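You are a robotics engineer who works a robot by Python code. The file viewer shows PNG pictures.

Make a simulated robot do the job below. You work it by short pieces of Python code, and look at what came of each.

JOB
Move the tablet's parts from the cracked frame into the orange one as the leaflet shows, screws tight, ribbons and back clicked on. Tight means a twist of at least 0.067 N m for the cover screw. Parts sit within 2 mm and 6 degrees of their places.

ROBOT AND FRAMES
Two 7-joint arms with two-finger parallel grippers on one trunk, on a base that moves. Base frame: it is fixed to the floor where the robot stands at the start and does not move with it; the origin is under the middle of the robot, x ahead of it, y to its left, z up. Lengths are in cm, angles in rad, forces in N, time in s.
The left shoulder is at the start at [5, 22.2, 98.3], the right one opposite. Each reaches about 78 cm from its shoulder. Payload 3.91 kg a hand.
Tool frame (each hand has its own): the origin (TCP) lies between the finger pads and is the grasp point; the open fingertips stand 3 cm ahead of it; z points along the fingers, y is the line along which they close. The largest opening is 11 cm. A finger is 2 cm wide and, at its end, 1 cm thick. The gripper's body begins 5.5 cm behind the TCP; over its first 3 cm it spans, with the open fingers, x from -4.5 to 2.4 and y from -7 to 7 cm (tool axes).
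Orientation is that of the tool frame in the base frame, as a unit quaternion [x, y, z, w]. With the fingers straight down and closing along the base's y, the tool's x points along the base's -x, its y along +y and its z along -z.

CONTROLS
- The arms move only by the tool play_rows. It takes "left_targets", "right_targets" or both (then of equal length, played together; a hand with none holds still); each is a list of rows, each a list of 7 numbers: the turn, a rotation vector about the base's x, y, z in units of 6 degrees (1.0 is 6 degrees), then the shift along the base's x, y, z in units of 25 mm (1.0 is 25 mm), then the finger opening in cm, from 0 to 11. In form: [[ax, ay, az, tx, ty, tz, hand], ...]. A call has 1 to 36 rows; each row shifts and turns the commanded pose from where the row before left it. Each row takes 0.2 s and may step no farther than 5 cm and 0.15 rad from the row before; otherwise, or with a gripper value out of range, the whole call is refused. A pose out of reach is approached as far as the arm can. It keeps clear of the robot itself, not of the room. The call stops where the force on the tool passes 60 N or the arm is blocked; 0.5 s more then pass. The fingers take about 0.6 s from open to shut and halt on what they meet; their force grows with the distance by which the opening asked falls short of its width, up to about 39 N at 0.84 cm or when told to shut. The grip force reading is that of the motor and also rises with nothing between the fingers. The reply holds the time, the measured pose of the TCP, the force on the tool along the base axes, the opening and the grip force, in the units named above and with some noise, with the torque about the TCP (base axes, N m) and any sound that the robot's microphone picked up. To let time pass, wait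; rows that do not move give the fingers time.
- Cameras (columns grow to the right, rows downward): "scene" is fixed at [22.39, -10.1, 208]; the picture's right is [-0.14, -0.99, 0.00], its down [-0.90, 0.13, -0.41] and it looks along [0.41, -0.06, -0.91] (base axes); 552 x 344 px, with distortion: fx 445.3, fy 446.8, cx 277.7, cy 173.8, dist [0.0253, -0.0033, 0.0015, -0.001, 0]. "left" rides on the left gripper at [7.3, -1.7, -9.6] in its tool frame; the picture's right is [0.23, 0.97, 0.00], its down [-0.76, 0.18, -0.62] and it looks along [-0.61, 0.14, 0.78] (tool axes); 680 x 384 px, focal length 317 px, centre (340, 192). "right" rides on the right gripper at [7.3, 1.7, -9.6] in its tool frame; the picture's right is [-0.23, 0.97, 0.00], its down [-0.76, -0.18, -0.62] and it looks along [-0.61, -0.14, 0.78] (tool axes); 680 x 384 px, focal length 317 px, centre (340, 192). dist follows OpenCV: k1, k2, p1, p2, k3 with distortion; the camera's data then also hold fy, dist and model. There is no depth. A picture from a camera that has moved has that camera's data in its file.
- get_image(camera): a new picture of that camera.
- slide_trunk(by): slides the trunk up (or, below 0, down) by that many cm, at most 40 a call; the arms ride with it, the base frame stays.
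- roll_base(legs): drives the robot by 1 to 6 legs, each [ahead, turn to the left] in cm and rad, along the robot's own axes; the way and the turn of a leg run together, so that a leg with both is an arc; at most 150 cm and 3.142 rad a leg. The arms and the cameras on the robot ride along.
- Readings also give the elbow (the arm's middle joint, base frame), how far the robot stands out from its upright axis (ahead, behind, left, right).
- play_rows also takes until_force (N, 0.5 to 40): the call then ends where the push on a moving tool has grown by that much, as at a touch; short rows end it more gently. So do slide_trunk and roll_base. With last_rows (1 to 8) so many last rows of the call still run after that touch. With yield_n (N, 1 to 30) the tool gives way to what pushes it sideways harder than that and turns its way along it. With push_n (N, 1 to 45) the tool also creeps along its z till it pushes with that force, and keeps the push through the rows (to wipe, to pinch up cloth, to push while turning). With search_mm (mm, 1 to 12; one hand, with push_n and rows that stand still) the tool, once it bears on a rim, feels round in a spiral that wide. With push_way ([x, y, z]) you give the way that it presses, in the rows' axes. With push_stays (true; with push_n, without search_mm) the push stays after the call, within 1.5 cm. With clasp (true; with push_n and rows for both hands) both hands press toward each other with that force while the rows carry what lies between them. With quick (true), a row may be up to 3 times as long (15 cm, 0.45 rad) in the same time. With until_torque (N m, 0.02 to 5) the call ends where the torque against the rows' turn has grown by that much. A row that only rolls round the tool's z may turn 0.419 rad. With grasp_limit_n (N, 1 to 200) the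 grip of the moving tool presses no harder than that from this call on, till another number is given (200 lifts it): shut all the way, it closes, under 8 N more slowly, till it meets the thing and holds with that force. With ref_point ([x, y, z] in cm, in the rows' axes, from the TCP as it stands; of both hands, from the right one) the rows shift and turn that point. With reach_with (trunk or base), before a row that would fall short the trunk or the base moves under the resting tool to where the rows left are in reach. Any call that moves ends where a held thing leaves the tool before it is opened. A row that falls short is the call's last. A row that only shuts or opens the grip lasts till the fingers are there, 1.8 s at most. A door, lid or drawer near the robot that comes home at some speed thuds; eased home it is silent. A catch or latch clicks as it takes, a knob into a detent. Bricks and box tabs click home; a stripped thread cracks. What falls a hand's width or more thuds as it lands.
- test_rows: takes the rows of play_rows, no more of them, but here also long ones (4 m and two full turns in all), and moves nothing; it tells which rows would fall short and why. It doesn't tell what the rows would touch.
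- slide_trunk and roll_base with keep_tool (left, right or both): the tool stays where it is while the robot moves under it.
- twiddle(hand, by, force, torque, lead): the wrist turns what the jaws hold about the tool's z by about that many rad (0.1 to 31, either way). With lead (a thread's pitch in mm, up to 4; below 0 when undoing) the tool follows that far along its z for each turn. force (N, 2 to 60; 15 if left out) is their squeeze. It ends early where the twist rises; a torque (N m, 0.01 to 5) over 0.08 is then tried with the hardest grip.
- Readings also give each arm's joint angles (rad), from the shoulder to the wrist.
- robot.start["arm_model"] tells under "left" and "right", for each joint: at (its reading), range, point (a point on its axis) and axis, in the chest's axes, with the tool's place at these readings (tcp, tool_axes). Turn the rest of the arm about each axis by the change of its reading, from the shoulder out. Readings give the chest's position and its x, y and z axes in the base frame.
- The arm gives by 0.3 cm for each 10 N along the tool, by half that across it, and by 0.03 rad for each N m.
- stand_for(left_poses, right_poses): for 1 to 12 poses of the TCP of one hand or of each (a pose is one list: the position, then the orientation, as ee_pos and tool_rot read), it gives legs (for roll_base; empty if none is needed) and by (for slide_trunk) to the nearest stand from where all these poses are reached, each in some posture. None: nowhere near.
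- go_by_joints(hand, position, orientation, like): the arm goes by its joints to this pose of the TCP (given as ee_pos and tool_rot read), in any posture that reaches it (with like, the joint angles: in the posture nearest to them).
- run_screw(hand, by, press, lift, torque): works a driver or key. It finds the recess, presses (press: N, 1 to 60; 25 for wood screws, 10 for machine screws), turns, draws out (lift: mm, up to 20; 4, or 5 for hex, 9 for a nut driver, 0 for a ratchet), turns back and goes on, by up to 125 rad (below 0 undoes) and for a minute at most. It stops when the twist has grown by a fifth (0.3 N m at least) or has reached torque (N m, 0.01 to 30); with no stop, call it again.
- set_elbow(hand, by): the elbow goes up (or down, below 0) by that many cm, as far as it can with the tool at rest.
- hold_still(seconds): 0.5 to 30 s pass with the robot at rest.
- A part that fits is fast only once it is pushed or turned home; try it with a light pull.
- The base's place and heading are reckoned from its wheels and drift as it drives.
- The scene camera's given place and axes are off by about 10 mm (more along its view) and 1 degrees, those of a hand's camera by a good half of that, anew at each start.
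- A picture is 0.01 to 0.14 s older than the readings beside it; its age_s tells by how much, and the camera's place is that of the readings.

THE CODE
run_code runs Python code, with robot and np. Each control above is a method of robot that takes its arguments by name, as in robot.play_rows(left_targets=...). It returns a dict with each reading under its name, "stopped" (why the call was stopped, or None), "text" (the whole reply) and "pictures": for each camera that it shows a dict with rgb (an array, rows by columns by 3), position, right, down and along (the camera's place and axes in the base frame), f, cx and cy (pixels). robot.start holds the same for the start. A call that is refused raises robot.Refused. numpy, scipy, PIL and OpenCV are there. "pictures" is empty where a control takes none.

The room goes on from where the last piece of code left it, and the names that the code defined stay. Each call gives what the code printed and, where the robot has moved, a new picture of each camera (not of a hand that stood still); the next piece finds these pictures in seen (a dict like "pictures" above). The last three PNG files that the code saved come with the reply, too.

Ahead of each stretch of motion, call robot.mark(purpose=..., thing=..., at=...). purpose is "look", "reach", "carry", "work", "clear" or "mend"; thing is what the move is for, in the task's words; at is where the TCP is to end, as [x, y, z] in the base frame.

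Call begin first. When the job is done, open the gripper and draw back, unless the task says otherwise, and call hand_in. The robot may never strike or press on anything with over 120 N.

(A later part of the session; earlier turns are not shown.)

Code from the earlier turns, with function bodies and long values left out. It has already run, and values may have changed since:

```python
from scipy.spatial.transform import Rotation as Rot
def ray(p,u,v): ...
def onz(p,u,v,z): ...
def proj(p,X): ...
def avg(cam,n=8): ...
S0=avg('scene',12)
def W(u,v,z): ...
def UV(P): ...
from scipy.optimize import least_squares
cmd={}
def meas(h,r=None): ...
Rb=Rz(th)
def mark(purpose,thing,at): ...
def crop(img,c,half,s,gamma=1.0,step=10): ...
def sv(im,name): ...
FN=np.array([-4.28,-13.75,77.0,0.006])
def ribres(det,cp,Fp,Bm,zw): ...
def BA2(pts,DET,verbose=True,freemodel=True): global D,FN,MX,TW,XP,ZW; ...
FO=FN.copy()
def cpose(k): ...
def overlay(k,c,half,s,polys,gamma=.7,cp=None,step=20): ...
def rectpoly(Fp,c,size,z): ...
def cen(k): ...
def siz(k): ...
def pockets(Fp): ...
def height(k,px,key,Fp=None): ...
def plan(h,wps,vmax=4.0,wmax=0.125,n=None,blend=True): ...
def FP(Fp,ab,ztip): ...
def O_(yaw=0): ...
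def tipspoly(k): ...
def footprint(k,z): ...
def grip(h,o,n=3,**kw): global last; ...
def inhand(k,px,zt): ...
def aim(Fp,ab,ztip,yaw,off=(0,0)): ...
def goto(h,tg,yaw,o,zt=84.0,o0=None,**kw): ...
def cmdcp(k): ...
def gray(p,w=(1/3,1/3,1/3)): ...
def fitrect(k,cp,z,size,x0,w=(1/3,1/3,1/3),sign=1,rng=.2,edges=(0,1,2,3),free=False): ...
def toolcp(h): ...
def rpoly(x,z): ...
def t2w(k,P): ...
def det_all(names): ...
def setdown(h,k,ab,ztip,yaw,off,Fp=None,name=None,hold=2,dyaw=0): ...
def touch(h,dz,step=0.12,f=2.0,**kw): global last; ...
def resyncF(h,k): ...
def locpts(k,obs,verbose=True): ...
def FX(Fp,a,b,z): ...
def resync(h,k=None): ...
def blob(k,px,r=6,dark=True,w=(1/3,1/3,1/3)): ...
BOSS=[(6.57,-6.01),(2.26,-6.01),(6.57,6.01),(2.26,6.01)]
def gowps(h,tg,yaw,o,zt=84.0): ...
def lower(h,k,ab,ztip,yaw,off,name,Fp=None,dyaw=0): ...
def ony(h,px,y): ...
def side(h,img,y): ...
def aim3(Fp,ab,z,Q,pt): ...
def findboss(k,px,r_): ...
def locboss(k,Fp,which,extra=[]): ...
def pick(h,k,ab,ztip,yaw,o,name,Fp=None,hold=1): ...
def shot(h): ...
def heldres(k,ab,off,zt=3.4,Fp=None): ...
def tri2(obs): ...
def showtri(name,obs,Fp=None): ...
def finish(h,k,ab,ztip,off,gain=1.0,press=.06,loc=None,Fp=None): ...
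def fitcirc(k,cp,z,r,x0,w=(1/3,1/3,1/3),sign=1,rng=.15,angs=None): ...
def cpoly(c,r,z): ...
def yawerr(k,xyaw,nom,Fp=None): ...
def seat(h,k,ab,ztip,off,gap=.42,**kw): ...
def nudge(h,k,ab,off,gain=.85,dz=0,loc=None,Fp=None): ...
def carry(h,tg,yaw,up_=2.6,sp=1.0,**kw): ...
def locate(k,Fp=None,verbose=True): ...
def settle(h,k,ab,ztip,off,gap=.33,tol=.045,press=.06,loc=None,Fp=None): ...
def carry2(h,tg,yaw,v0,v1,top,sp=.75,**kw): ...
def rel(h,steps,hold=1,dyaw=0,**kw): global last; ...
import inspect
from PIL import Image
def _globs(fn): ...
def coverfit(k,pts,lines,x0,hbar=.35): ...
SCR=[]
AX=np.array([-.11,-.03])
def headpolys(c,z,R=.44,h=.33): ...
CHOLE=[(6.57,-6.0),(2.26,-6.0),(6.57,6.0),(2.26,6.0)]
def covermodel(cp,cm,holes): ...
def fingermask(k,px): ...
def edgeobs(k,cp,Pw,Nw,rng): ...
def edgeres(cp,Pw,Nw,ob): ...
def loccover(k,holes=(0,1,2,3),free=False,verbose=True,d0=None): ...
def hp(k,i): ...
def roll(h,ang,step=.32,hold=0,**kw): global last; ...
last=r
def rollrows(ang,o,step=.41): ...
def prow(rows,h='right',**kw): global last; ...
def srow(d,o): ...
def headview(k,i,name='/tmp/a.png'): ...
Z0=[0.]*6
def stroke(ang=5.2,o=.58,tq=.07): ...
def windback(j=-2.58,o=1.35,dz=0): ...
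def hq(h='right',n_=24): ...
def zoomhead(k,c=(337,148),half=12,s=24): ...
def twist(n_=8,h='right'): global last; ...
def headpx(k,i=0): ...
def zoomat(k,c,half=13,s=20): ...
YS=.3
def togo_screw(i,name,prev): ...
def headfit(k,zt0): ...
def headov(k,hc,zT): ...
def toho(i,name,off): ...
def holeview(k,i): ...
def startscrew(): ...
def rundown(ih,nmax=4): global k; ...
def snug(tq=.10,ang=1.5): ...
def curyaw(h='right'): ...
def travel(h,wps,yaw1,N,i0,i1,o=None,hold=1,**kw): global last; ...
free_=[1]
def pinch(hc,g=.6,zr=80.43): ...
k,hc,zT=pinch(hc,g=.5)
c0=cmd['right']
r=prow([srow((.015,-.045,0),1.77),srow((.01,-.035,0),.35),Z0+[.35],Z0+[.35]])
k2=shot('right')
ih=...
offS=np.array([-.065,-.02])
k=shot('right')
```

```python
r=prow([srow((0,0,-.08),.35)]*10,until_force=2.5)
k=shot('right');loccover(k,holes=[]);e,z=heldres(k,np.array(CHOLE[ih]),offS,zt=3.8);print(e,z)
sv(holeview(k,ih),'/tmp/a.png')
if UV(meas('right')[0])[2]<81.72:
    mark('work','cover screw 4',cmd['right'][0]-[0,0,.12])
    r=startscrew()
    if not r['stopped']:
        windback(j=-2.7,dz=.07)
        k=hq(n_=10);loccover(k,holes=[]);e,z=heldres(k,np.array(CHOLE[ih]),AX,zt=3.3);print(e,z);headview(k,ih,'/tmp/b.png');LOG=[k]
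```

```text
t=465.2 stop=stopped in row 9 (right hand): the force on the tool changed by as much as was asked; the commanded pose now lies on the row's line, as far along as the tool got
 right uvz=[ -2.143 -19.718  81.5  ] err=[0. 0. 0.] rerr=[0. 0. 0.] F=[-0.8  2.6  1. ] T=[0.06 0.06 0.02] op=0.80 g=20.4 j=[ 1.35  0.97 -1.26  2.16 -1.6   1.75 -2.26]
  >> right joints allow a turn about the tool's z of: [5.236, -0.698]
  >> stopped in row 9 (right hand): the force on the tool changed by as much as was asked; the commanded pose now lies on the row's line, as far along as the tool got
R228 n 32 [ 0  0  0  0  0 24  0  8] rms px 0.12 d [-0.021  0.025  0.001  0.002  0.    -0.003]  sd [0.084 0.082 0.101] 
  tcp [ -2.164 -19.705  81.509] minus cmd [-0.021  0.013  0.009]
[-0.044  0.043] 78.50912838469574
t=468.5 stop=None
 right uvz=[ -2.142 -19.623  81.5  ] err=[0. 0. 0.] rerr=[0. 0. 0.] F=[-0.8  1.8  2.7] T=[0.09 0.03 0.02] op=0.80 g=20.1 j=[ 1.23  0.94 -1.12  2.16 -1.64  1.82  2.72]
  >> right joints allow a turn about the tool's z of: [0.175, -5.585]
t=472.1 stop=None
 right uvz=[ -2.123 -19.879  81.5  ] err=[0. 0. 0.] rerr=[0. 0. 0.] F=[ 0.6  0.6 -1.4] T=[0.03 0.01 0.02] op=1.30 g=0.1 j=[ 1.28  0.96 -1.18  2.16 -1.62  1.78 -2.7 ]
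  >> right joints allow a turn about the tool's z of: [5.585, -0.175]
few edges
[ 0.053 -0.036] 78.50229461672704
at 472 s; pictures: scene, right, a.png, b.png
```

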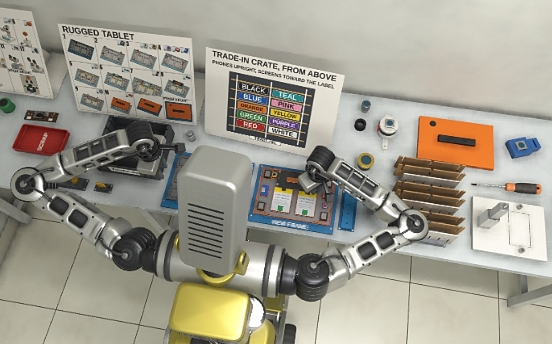

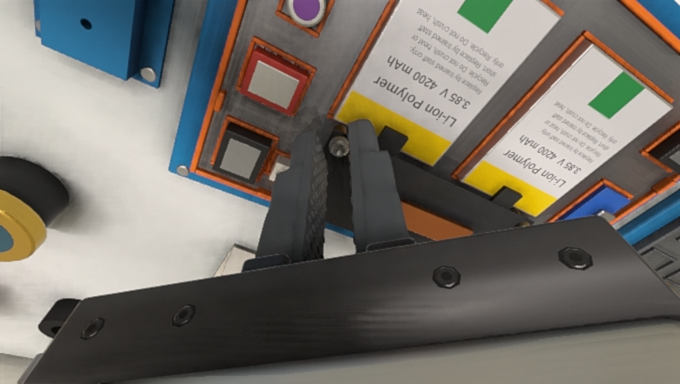

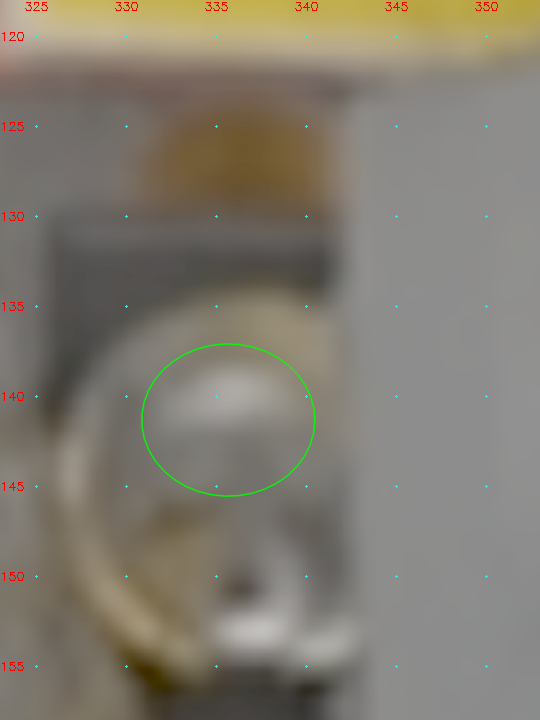

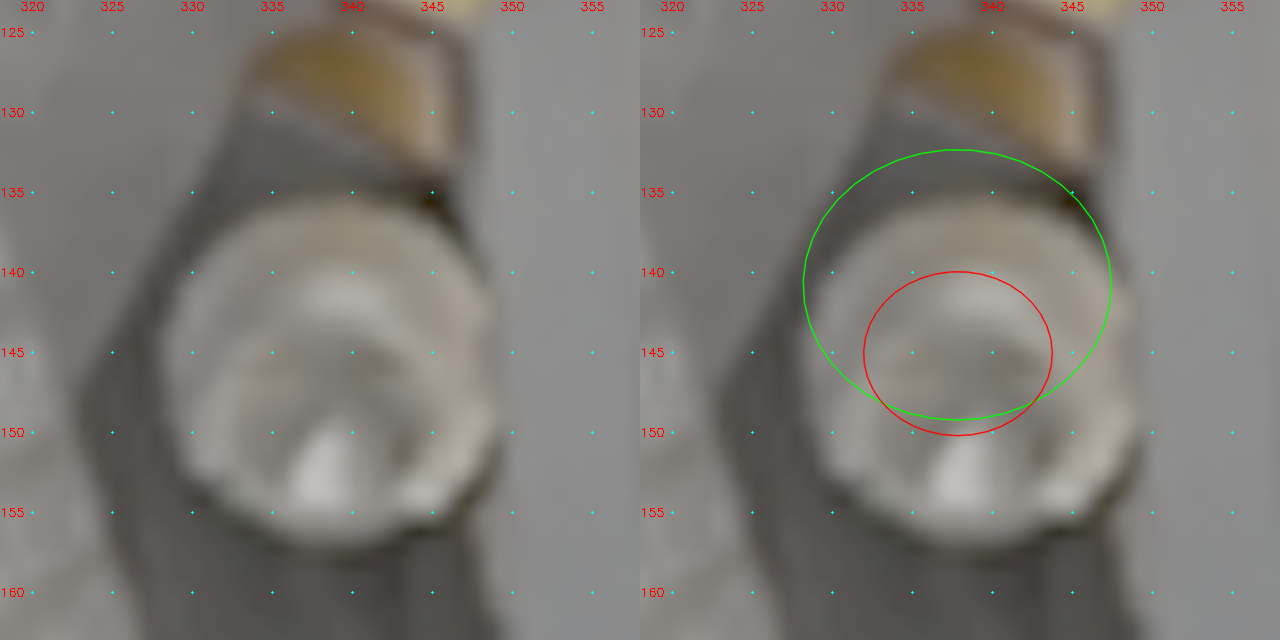

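```python
def rundown2(nmax):
    global k
    for i in range(nmax):
        j0=last['right_joint angles'][6]
        r=prow([srow((-.02,.025,0) if i==0 else (0,0,0),0.)]+([Z0+[0.]]*2 if i==0 else [])+rollrows(2.72-j0,0.),until_torque=.10)
        if r['stopped']: print('turned',r['right_joint angles'][6]-j0);return True
        windback(j=-2.7);k=hq(n_=10);LOG.append(k)
    return False
done=rundown2(4)
sv(np.hstack([zoomat(q_,(337,145),s=10) for q_ in LOG[-6:]]),'/tmp/b.png')
```

```text
t=476.3 stop=None
 right uvz=[ -2.126 -19.838  81.46 ] err=[0. 0. 0.] rerr=[0. 0. 0.] F=[-1.1  0.1  0. ] T=[-0.02  0.   -0.02] op=0.75 g=38.7 j=[ 1.24  0.94 -1.12  2.16 -1.64  1.82  2.72]
  >> right joints allow a turn about the tool's z of: [0.175, -5.585]
t=480.0 stop=None
 right uvz=[ -2.095 -19.902  81.52 ] err=[0. 0. 0.] rerr=[0. 0. 0.] F=[0.4 0.1 0.2] T=[-0.01 -0.01  0.  ] op=1.35 g=0.1 j=[ 1.29  0.96 -1.18  2.16 -1.62  1.79 -2.7 ]
  >> right joints allow a turn about the tool's z of: [5.585, -0.175]
t=483.8 stop=None
 right uvz=[ -2.123 -19.848  81.52 ] err=[0. 0. 0.] rerr=[0. 0. 0.] F=[-0.3 -0.3  0.2] T=[-0.03  0.05 -0.01] op=0.74 g=39.2 j=[ 1.28  0.95 -1.17  2.16 -1.62  1.8   2.73]
  >> right joints allow a turn about the tool's z of: [0.175, -5.585]
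t=487.5 stop=None
 right uvz=[ -2.11  -19.822  81.51 ] err=[0. 0. 0.] rerr=[0. 0. 0.] F=[ 0.2 -0.4 -0.5] T=[-0.01  0.02 -0.01] op=1.33 g=0.0 j=[ 1.33  0.97 -1.23  2.17 -1.61  1.76 -2.71]
  >> right joints allow a turn about the tool's z of: [5.585, -0.175]
t=491.2 stop=None
 right uvz=[ -2.068 -19.788  81.5  ] err=[0. 0. 0.] rerr=[0. 0. 0.] F=[0.3 2.2 0. ] T=[ 0.09 -0.03  0.01] op=0.74 g=38.8 j=[ 1.28  0.96 -1.17  2.17 -1.62  1.79  2.73]
  >> right joints allow a turn about the tool's z of: [0.175, -5.585]
t=494.8 stop=None
 right uvz=[ -1.984 -19.887  81.56 ] err=[0. 0. 0.] rerr=[0. 0. 0.] F=[ 0.   0.  -0.1] T=[-0.    0.01  0.  ] op=1.35 g=0.0 j=[ 1.32  0.97 -1.22  2.16 -1.61  1.76 -2.71]
  >> right joints allow a turn about the tool's z of: [5.585, -0.175]
t=498.2 stop=stopped in row 14 (right hand): the torque grew by the amount asked; the commanded pose is now the measured one
 right uvz=[ -1.913 -19.749  81.58 ] err=[0. 0. 0.] rerr=[0. 0. 0.] F=[ 0.8  0.7 -0.8] T=[ 0.11 -0.02 -0.03] op=0.73 g=38.9 j=[ 1.3   0.96 -1.19  2.16 -1.62  1.78  1.67]
  >> right joints allow a turn about the tool's z of: [1.222, -4.538]
  >> stopped in row 14 (right hand): the torque grew by the amount asked; the commanded pose is now the measured one
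turned 4.386
at 498 s; pictures: scene, right, b.png
```

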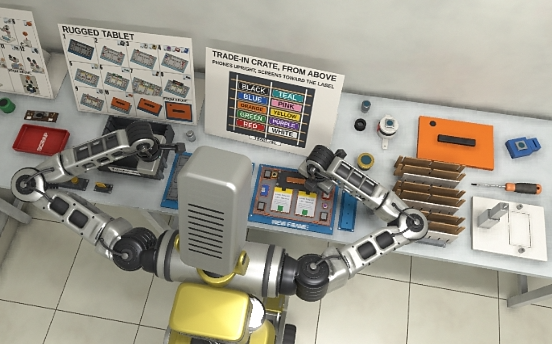

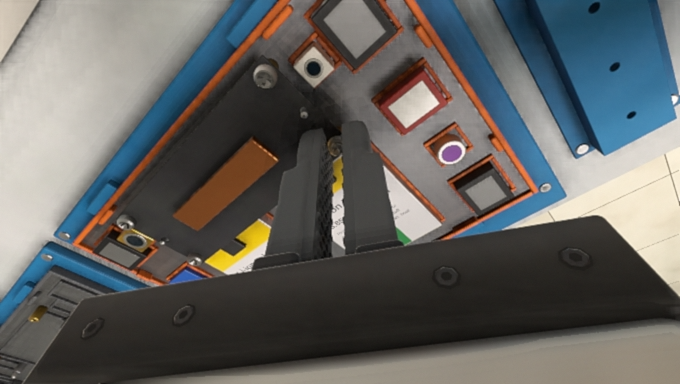

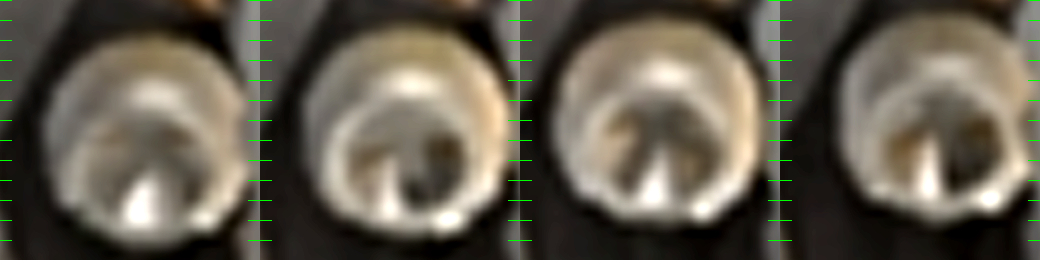

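```python
r=snug(ang=.8)
if r['stopped']:
    ih=0
    tg=aim(FN,(6.59,-5.98),79.2,YS,AX)
    mark('clear','cover screw 4',cmd['right'][0]+[0,0,.9])
    grip('right',1.5,n=1)
    mark('reach','cover screw 1',tg-[0,0,.7])
    p0=cmd['right'][0];b=p0+[0,0,1.0];c=tg+[0,0,.4]
    travel('right',[(b,None,None,.6),(c,None,None,.55),(tg,None,None,.4)],YS,13,1,12)
    k=hq(n_=10);loccover(k,holes=[]);print(heldres(k,np.array(CHOLE[ih]),AX,zt=3.3));headview(k,ih)
```

```text
t=499.5 stop=stopped in row 4 (right hand): the torque grew by the amount asked; the commanded pose is now the measured one
 right uvz=[ -1.96  -19.733  81.57 ] err=[0. 0. 0.] rerr=[0. 0. 0.] F=[-0.2  0.2 -0.4] T=[ 0.02 -0.03 -0.02] op=0.72 g=38.7 j=[ 1.29  0.95 -1.18  2.16 -1.62  1.79  2.01]
  >> right joints allow a turn about the tool's z of: [0.873, -4.887]
  >> stopped in row 4 (right hand): the torque grew by the amount asked; the commanded pose is now the measured one
turned 0.333
t=500.1 stop=None
 right uvz=[ -1.96  -19.733  81.57 ] err=[0. 0. 0.] rerr=[ 0.    -0.     0.003] F=[ 0.2 -0.  -0.2] T=[ 0.    0.03 -0.01] op=1.52 g=0.1 j=[ 1.29  0.95 -1.18  2.16 -1.62  1.79  2.  ]
  >> right joints allow a turn about the tool's z of: [0.873, -4.887]
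max step 0.42291561809046635 0.7121501907843247
t=503.0 stop=None
 right uvz=[  2.077 -19.855  82.09 ] err=[-0.083 -0.119 -0.11 ] rerr=[-0.     0.     0.009] F=[ 0.2 -0.6 -0.1] T=[ 0.02 -0.   -0.01] op=1.52 g=0.0 j=[ 1.36  0.89 -1.23  1.99 -1.62  1.78 -2.37]
  >> right joints allow a turn about the tool's z of: [5.411, -0.524]
R233 n 32 [ 0  0  0  0  0 24  0  8] rms px 0.1 d [-0.061  0.056  0.012  0.001  0.    -0.006]  sd [0.057 0.09  0.118] 
  tcp [  2.006 -19.783  82.12 ] minus cmd [-0.154 -0.048 -0.08 ]
(array([-0.135, -0.022]), np.float64(79.11957256375219))
at 503 s; pictures: scene, right, a.png
```

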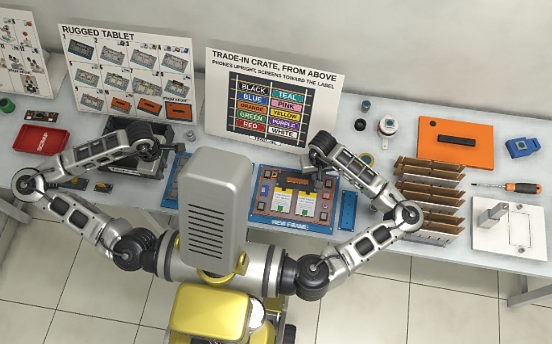

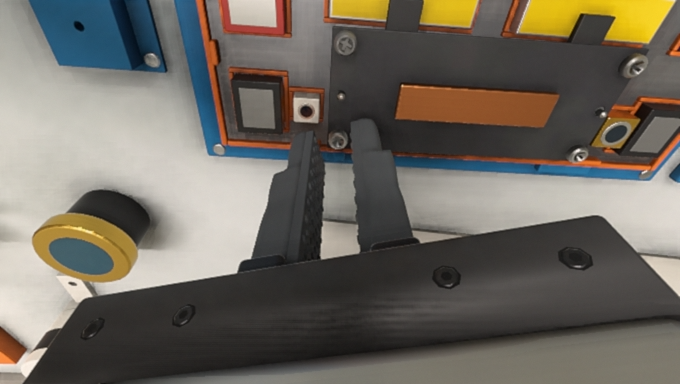

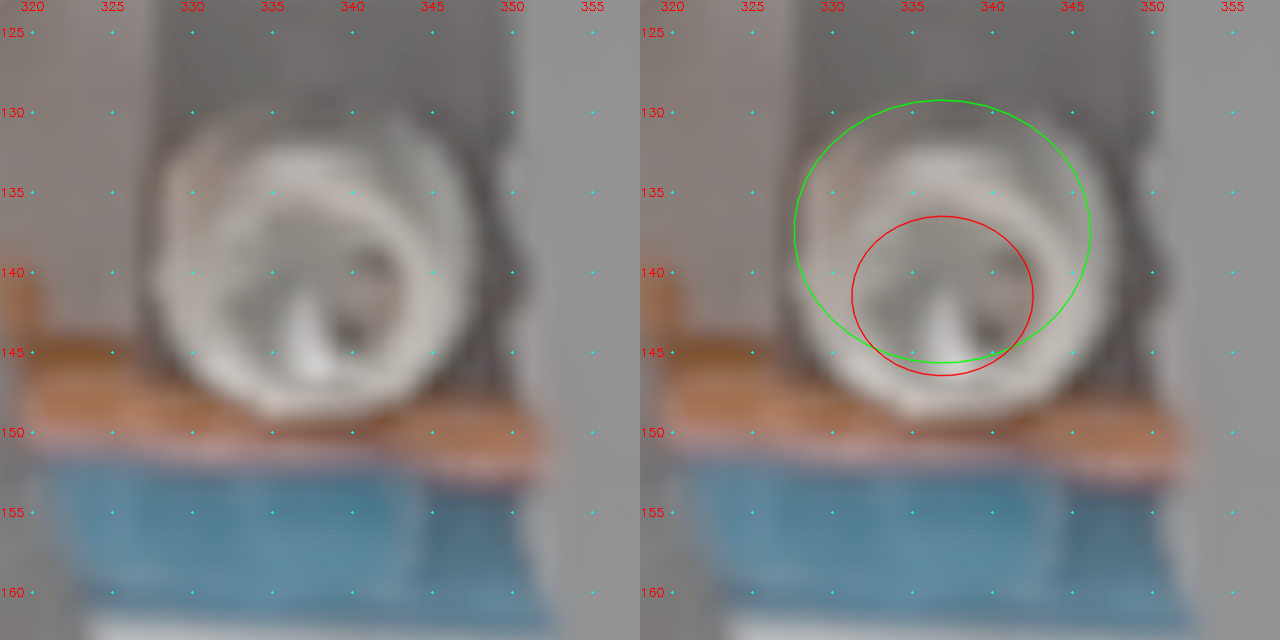

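```python
r=prow([srow((.04,0,-.2),1.52),srow((.03,0,-.25),1.52),srow((0,0,-.16),1.52),Z0+[0.],Z0+[0.]])
mark('work','cover screw 1',cmd['right'][0])
ka=hq(n_=10);loccover(ka,holes=[]);print(heldres(ka,np.array(CHOLE[ih]),AX,zt=3.3))
if .65<r['right_opening']<.9:
    r=snug(ang=2.0)
    kb=hq(n_=10);sv(np.hstack([zoomhead(q_) for q_ in(ka,kb)]),'/tmp/a.png')
```

```text
t=504.5 stop=None
 right uvz=[  2.134 -19.805  81.63 ] err=[0. 0. 0.] rerr=[0. 0. 0.] F=[ 0.1 -0.8  0.3] T=[ 0.04  0.02 -0.01] op=0.74 g=39.1 j=[ 1.35  0.89 -1.24  1.99 -1.63  1.77 -2.37]
  >> right joints allow a turn about the tool's z of: [5.411, -0.524]
R234 n 32 [ 0  0  0  0  0 24  0  8] rms px 0.1 d [-0.112 -0.02  -0.066  0.001  0.    -0.005]  sd [0.062 0.098 0.123] 
  tcp [  1.998 -19.811  81.505] minus cmd [-0.136 -0.006 -0.125]
(array([-0.144, -0.05 ]), np.float64(78.50500159525664))
t=506.1 stop=stopped in row 4 (right hand): the torque grew by the amount asked; the commanded pose is now the measured one
 right uvz=[  2.309 -19.728  81.68 ] err=[0. 0. 0.] rerr=[0. 0. 0.] F=[-0.1 -0.4  0.5] T=[-0.   -0.05  0.01] op=0.74 g=38.4 j=[ 1.34  0.88 -1.23  1.98 -1.64  1.78 -2.03]
  >> right joints allow a turn about the tool's z of: [5.061, -0.873]
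  >> stopped in row 4 (right hand): the torque grew by the amount asked; the commanded pose is now the measured one
turned 0.342
at 506 s; pictures: scene, right, a.png
```

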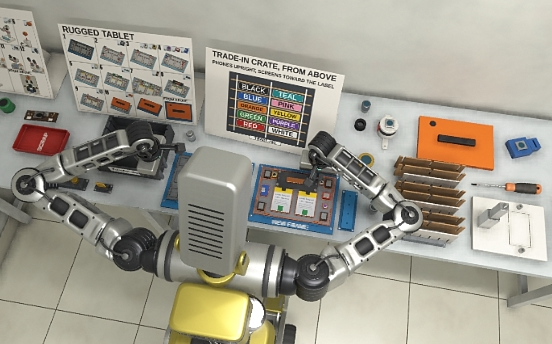

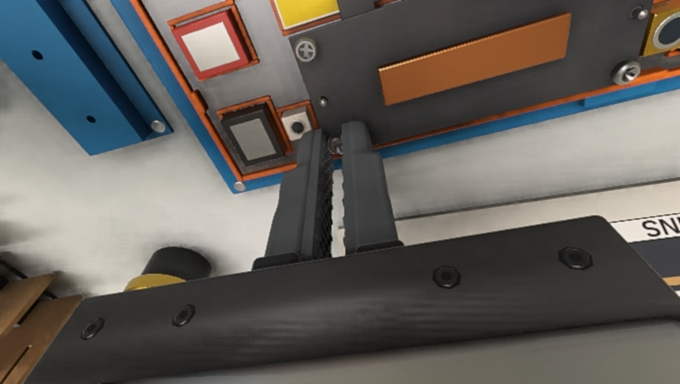

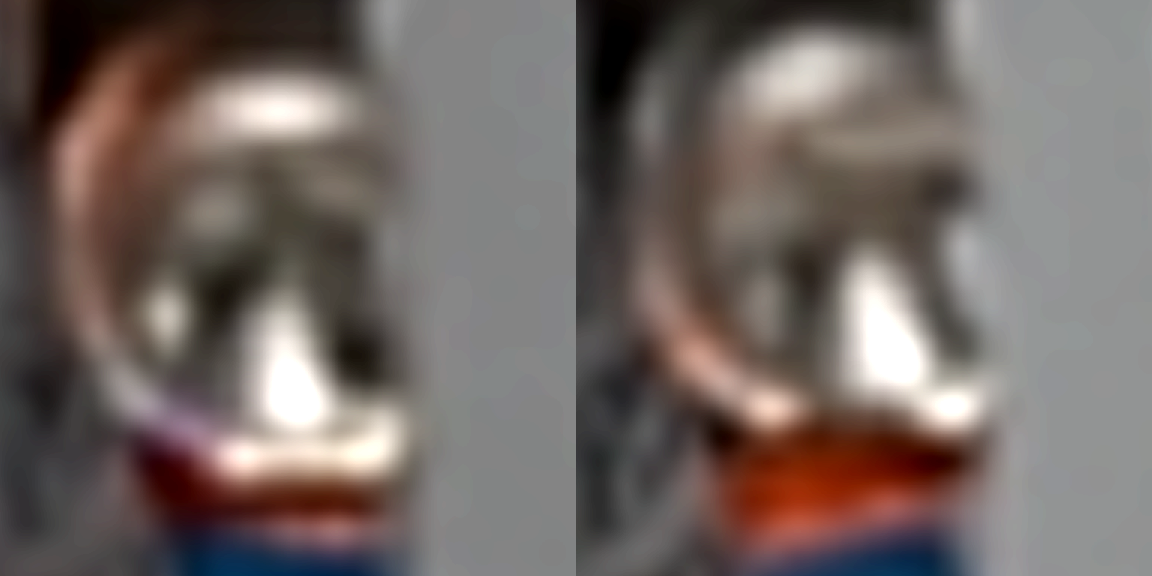

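```python
S1=avg('scene',16)
Image.fromarray(S1['rgb']).resize((552*3,344*3),Image.LANCZOS).save('/tmp/scene.png')
Image.fromarray(S0['rgb']).resize((552*3,344*3),Image.LANCZOS).save('/tmp/scene0.png')
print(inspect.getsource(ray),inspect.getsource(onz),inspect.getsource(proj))
print(robot.start.keys());print(robot.start['text'])
```

```text
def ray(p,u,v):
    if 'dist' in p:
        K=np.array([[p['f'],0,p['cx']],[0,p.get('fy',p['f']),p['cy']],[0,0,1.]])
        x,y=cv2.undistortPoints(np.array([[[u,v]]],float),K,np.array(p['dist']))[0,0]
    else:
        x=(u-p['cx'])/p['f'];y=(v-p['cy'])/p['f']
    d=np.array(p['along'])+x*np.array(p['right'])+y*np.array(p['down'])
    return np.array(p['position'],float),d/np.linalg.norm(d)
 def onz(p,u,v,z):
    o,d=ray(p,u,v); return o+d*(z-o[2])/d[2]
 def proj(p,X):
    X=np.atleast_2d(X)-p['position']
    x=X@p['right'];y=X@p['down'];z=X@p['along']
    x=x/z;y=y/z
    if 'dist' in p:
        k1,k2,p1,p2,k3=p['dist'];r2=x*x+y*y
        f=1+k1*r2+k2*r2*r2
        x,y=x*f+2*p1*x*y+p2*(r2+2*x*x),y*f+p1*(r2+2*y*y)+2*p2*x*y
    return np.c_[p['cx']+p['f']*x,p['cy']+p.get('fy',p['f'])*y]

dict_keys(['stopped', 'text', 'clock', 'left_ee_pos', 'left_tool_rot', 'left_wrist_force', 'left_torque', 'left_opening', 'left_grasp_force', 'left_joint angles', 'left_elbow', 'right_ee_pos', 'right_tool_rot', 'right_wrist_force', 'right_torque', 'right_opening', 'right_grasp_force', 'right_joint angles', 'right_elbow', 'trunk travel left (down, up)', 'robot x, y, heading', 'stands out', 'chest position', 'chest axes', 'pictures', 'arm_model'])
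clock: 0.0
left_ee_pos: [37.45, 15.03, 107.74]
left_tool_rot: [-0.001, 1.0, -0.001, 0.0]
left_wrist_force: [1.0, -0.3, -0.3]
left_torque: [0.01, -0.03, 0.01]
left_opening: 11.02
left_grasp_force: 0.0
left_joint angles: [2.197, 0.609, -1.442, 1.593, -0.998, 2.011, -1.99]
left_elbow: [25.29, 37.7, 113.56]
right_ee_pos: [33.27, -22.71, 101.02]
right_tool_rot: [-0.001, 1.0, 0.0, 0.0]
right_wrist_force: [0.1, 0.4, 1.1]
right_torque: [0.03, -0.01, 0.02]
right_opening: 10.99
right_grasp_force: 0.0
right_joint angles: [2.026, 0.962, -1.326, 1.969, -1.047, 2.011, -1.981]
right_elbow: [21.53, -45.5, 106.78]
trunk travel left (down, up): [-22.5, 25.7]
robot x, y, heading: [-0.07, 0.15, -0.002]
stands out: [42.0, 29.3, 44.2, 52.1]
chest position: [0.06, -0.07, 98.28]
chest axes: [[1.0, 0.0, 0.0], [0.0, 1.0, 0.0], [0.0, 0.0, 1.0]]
at 506 s; pictures: scene.png, scene0.png
```

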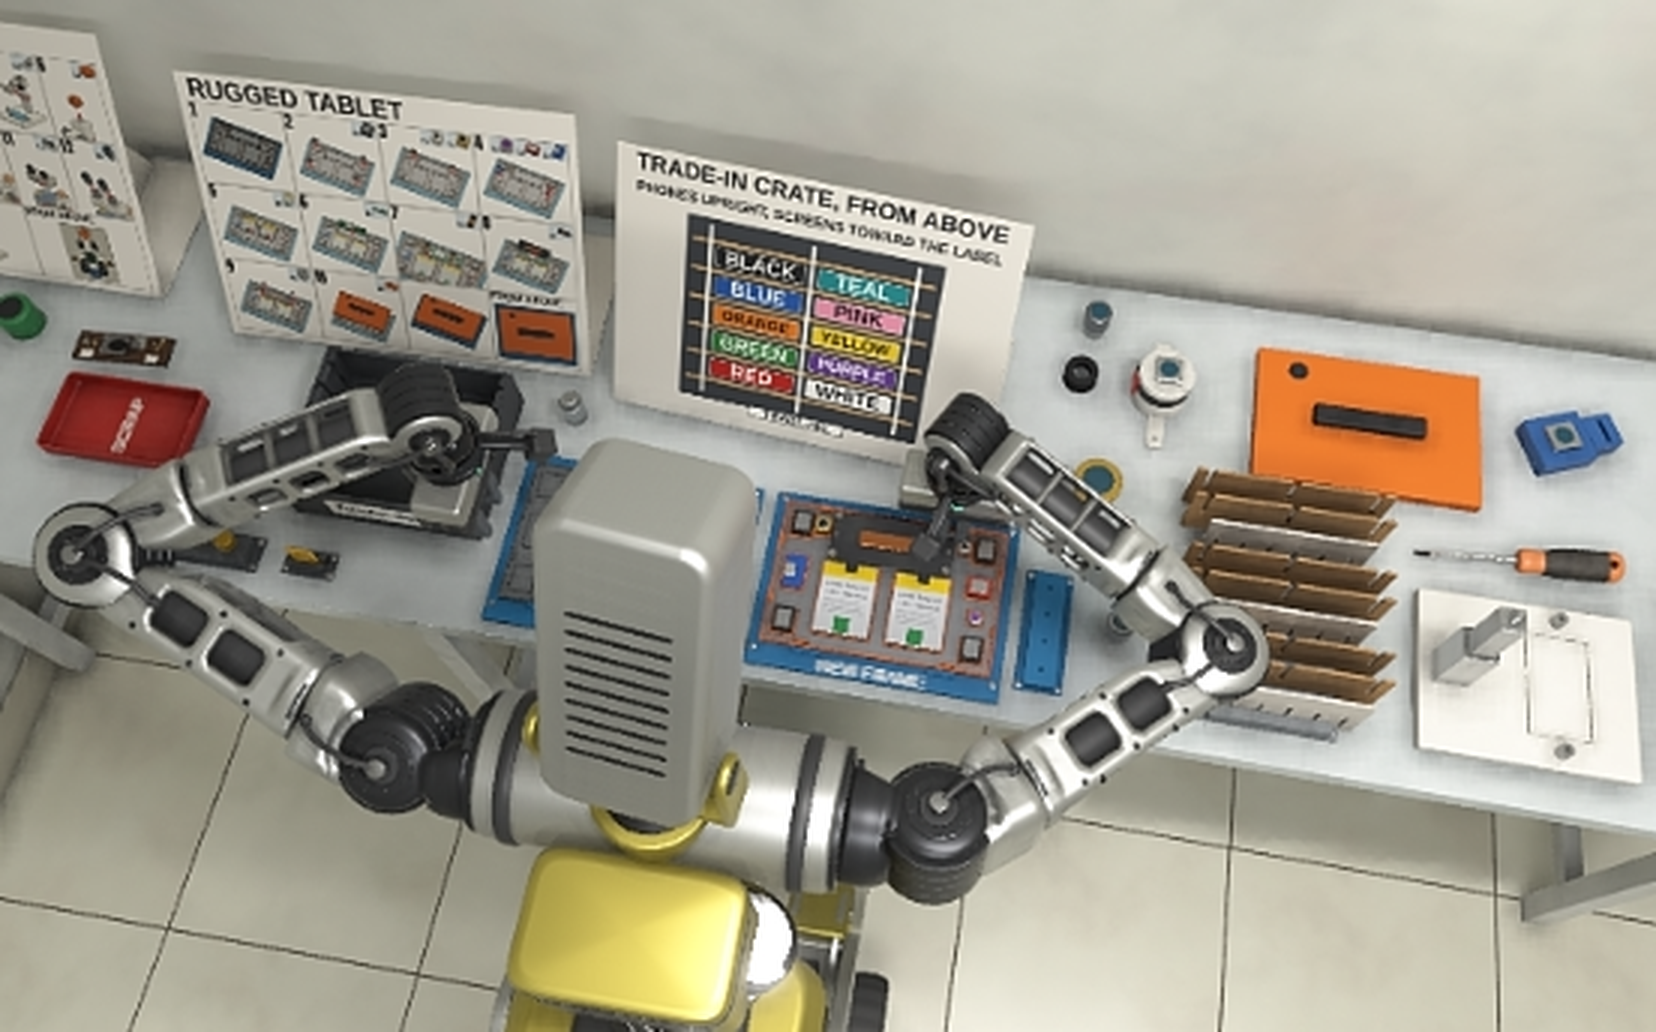

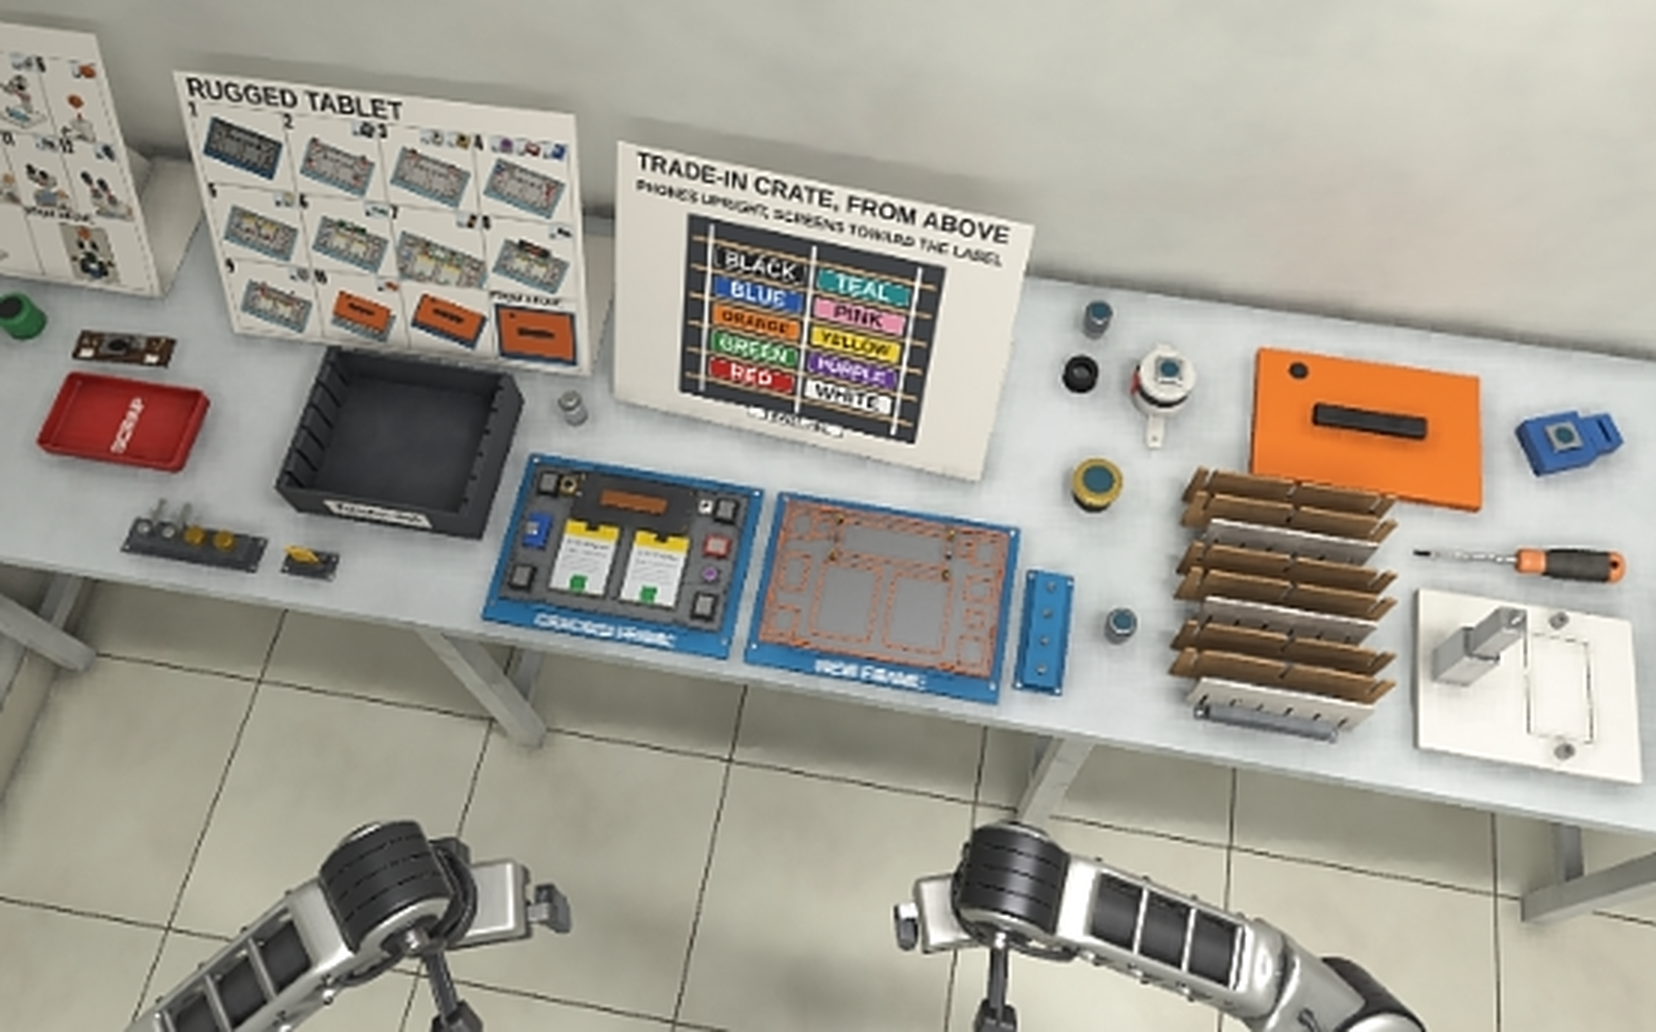

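```python
sv(crop(S0['rgb'],(262,192),(105,50),7,.9,step=10),'/tmp/a.png')
sv(crop(S0['rgb'],(450,165),(100,75),7,.9,step=10),'/tmp/b.png')
sv(crop(S0['rgb'],(345,270),(207,60),4,.9,step=20),'/tmp/c.png')
```

```text
at 506 s; pictures: a.png, b.png, c.png
```

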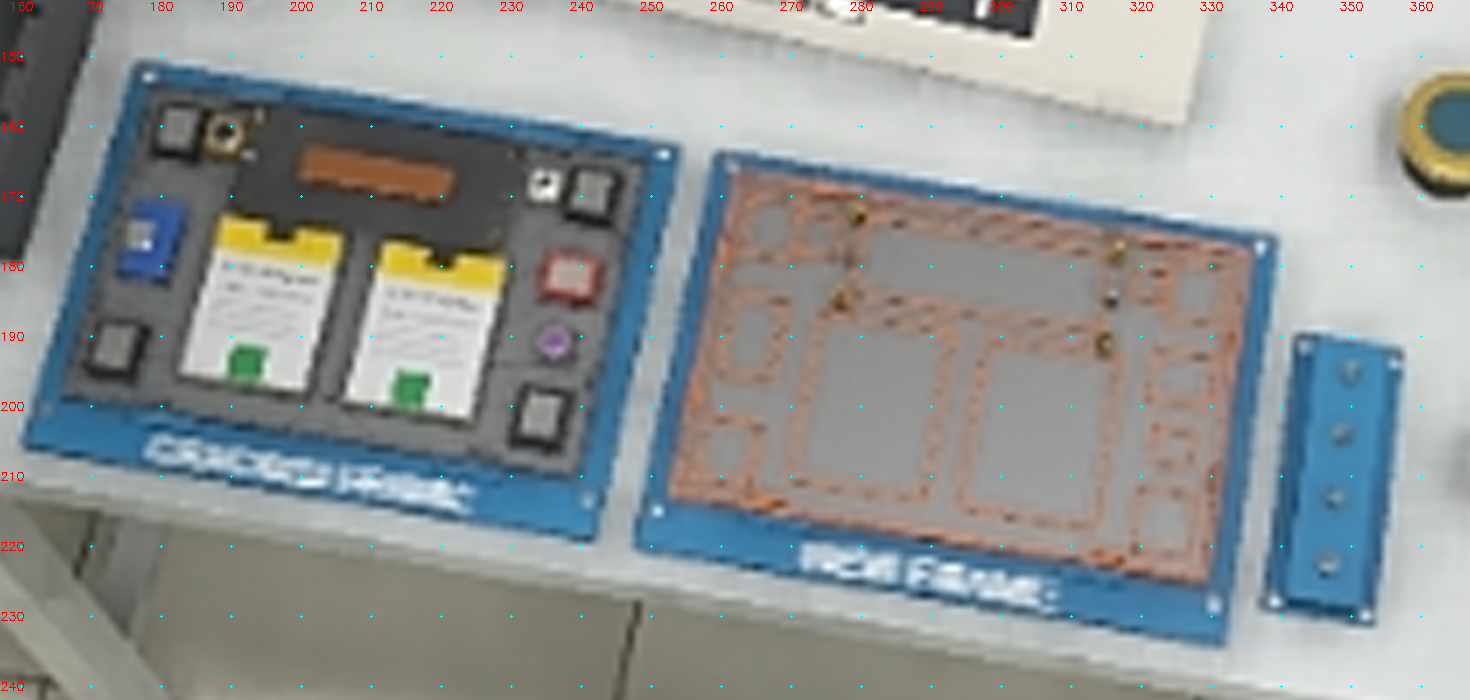

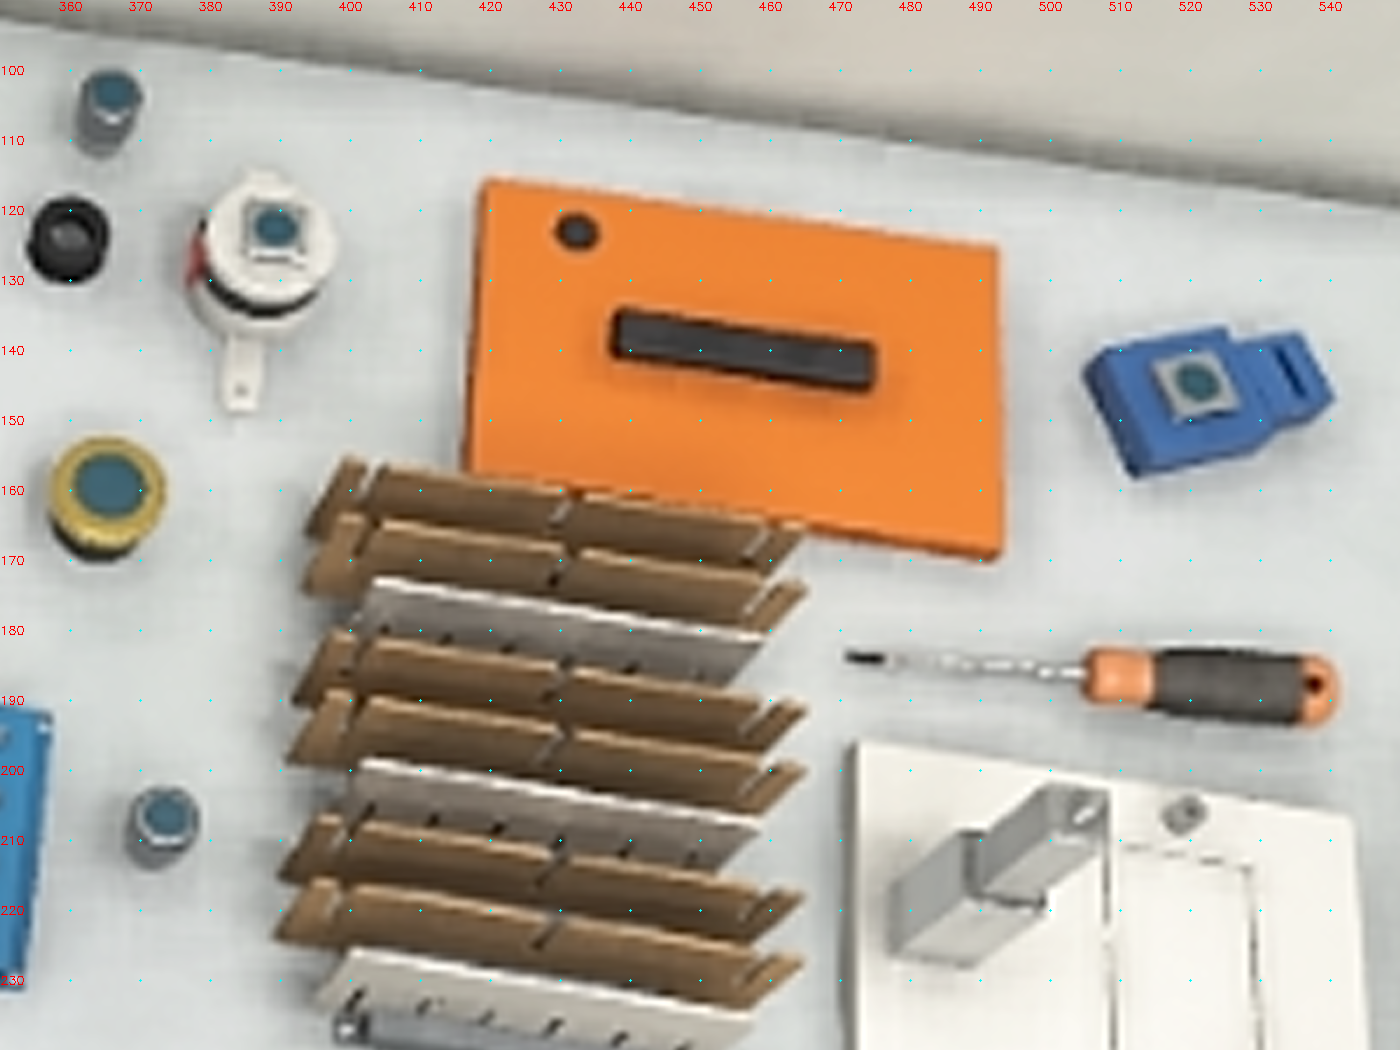

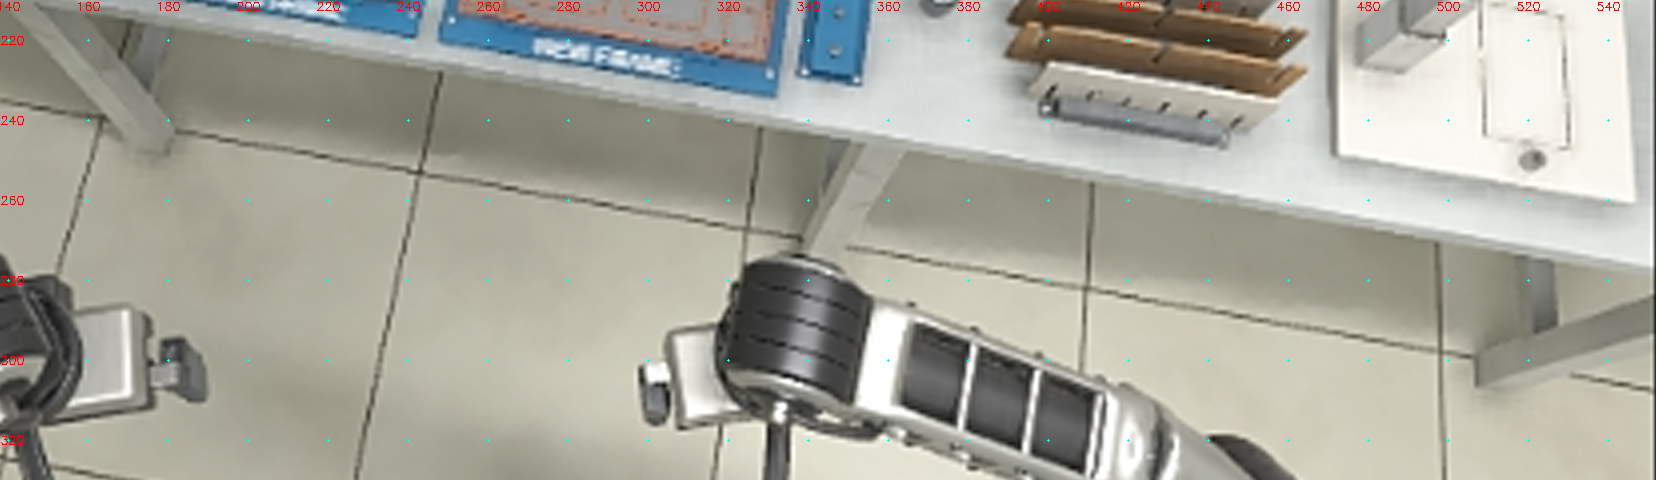

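```python
def cxy(i,j): return (157+i/7,142+j/7)
SP=[(FX(FO,*cen('spFL'),77.79),cxy(178,127)),(FX(FO,*cen('spFR'),77.79),cxy(593,192)),(FX(FO,*cen('spNL'),77.79),cxy(117,345)),(FX(FO,*cen('spNR'),77.79),cxy(542,414)),
    (FX(FO,*cen('purple'),77.7),cxy(555,341)),(FX(FO,*cen('gold'),77.9),cxy(226,132)),(FX(FN,*BOSS[2],77.85),cxy(859,213)),(FX(FN,*BOSS[3],77.85),cxy(840,297)),(FX(FN,*BOSS[0],77.85),cxy(1119,251)),(FX(FN,*BOSS[1],77.85),cxy(1104,343)),
    (SCR[3],cxy(1351,371)),(SCR[2],cxy(1343,433)),(SCR[1],cxy(1335,496)),(SCR[0],cxy(1327,563))]
Xs=np.array([W(*q_[0]) for q_ in SP]);ps_=np.array([q_[1] for q_ in SP])
def scam(x):
    R_=Rot.from_rotvec(x[3:]);o=dict(S0);o['position']=np.array(S0['position'])+x[:3]
    for a in('right','down','along'): o[a]=R_.apply(np.array(S0[a],float))
    return o
s_=least_squares(lambda x:np.r_[(proj(scam(x),Xs)-ps_).ravel()/.3,x[:3]/np.array([1.5,1.5,1.5]),x[3:]/.02],np.zeros(6));SC=scam(s_.x)
print(s_.x,(s_.fun[:-6]*.3).std())
def bxy(i,j): return (350+i/7,90+j/7)
def so(px,z): return UV(onz(SC,*px,z)).round(2)
for z in(76.6,77.4):
    cs=[so(bxy(*q_),z) for q_ in((484,178),(1000,247),(1001,550))];print(z,cs,np.linalg.norm(cs[0]-cs[1]),np.linalg.norm(cs[1]-cs[2]),'window',so(bxy(577,231),z))
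for z in(78,79): print('handle',z,[so(bxy(*q_),z) for q_ in((620,310),(877,343),(876,383),(618,350))])
print('divider far: base',so(bxy(305,535),76),'top',[so(bxy(345,459),z) for z in(82,83,84,85)],'right top',so(bxy(805,524),83.5))
print('divider near base',so(bxy(275,938),76),[so(bxy(315,880),z) for z in(82,83,84,85)])
print('column base',so(bxy(892,955),77.5),so(bxy(968,967),77.5),'top',[so(bxy(1050,785),z) for z in(86,88,90,92,94)])
print('white head',so(bxy(262,270),77),[so(bxy(273,228),z) for z in(80,82,84)],'yellow',so(bxy(100,520),76),[so(bxy(108,483),z) for z in(79,80,81)],'blue',so(bxy(1085,375),77))
print('wall',so(bxy(500,90),75.8),so(bxy(1400,210),75.8))
def fxy(i,j): return (138+i/4,210+j/4)
print('legs',so(fxy(140,152),0),so(fxy(170,152),0),so(fxy(800,252),0),so(fxy(838,258),0),so(fxy(1478,388),0),so(fxy(1478,355),0),'edge',so(fxy(700,112),75.8),so(fxy(1600,258),75.8))
print('sign corner',so(cxy(1187,124),75.8),[so((1033/3,225/3),z) for z in(95,100,105)])
```

```text
[-1.087 -0.03   0.139  0.014  0.009 -0.   ] 0.18035378406163077
76.6 [array([ 31.36, -50.98,  76.6 ]), array([ 31.42, -75.3 ,  76.6 ]), array([ 15.28, -75.  ,  76.6 ])] 24.32007401304527 16.14278786331531 window [ 29.1 -55.5  76.6]
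77.4 [array([ 30.84, -50.79,  77.4 ]), array([ 30.9 , -74.95,  77.4 ]), array([ 14.86, -74.66,  77.4 ])] 24.160074503196387 16.04262135687307 window [ 28.59 -55.27  77.4 ]
handle 78 [array([ 24.23, -57.22,  78.  ]), array([ 24.38, -69.  ,  78.  ]), array([ 22.25, -68.94,  78.  ]), array([ 22.07, -57.18,  78.  ])]
handle 79 [array([ 23.62, -56.92,  79.  ]), array([ 23.77, -68.61,  79.  ]), array([ 21.66, -68.55,  79.  ]), array([ 21.48, -56.89,  79.  ])]
divider far: base [ 11.16 -43.82  76.  ] top [array([ 12.21, -44.18,  82.  ]), array([ 11.68, -43.98,  83.  ]), array([ 11.15, -43.78,  84.  ]), array([ 10.62, -43.57,  85.  ])] right top [ 11.5  -63.75  83.5 ]
divider near base [ -8.53 -43.77  76.  ] [array([ -7.8 , -44.11,  82.  ]), array([ -8.17, -43.91,  83.  ]), array([ -8.54, -43.71,  84.  ]), array([ -8.91, -43.51,  85.  ])]
column base [ -5.39 -69.59  77.5 ] [ -5.39 -72.77  77.5 ] top [array([ -0.16, -72.68,  86.  ]), array([ -1.05, -71.79,  88.  ]), array([ -1.95, -70.91,  90.  ]), array([ -2.84, -70.02,  92.  ]), array([ -3.73, -69.13,  94.  ])]
white head [ 24.29 -40.69  77.  ] [array([ 24.82, -40.53,  80.  ]), array([ 23.58, -40.19,  82.  ]), array([ 22.34, -39.85,  84.  ])] yellow [ 10.38 -34.39  76.  ] [array([ 10.82, -34.22,  79.  ]), array([ 10.31, -34.1 ,  80.  ]), array([  9.8 , -33.98,  81.  ])] blue [ 24.82 -78.84  77.  ]
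wall [ 37.07 -51.74  75.8 ] [ 37.05 -94.38  75.8 ]
legs [-10.75  42.21   0.  ] [-10.17  38.69   0.  ] [ -9.53 -36.51   0.  ] [ -9.48 -40.91   0.  ] [ -11.63 -112.41    0.  ] [  -8.01 -112.56    0.  ] edge [-16.73 -21.28  75.8 ] [-16.51 -87.21  75.8 ]
sign corner [ 10.11 -22.07  75.8 ] [array([ 30.09, -23.34,  95.  ]), array([ 26.34, -23.13, 100.  ]), array([ 22.6 , -22.92, 105.  ])]
at 506 s; pictures: none, as the robot has not moved
```

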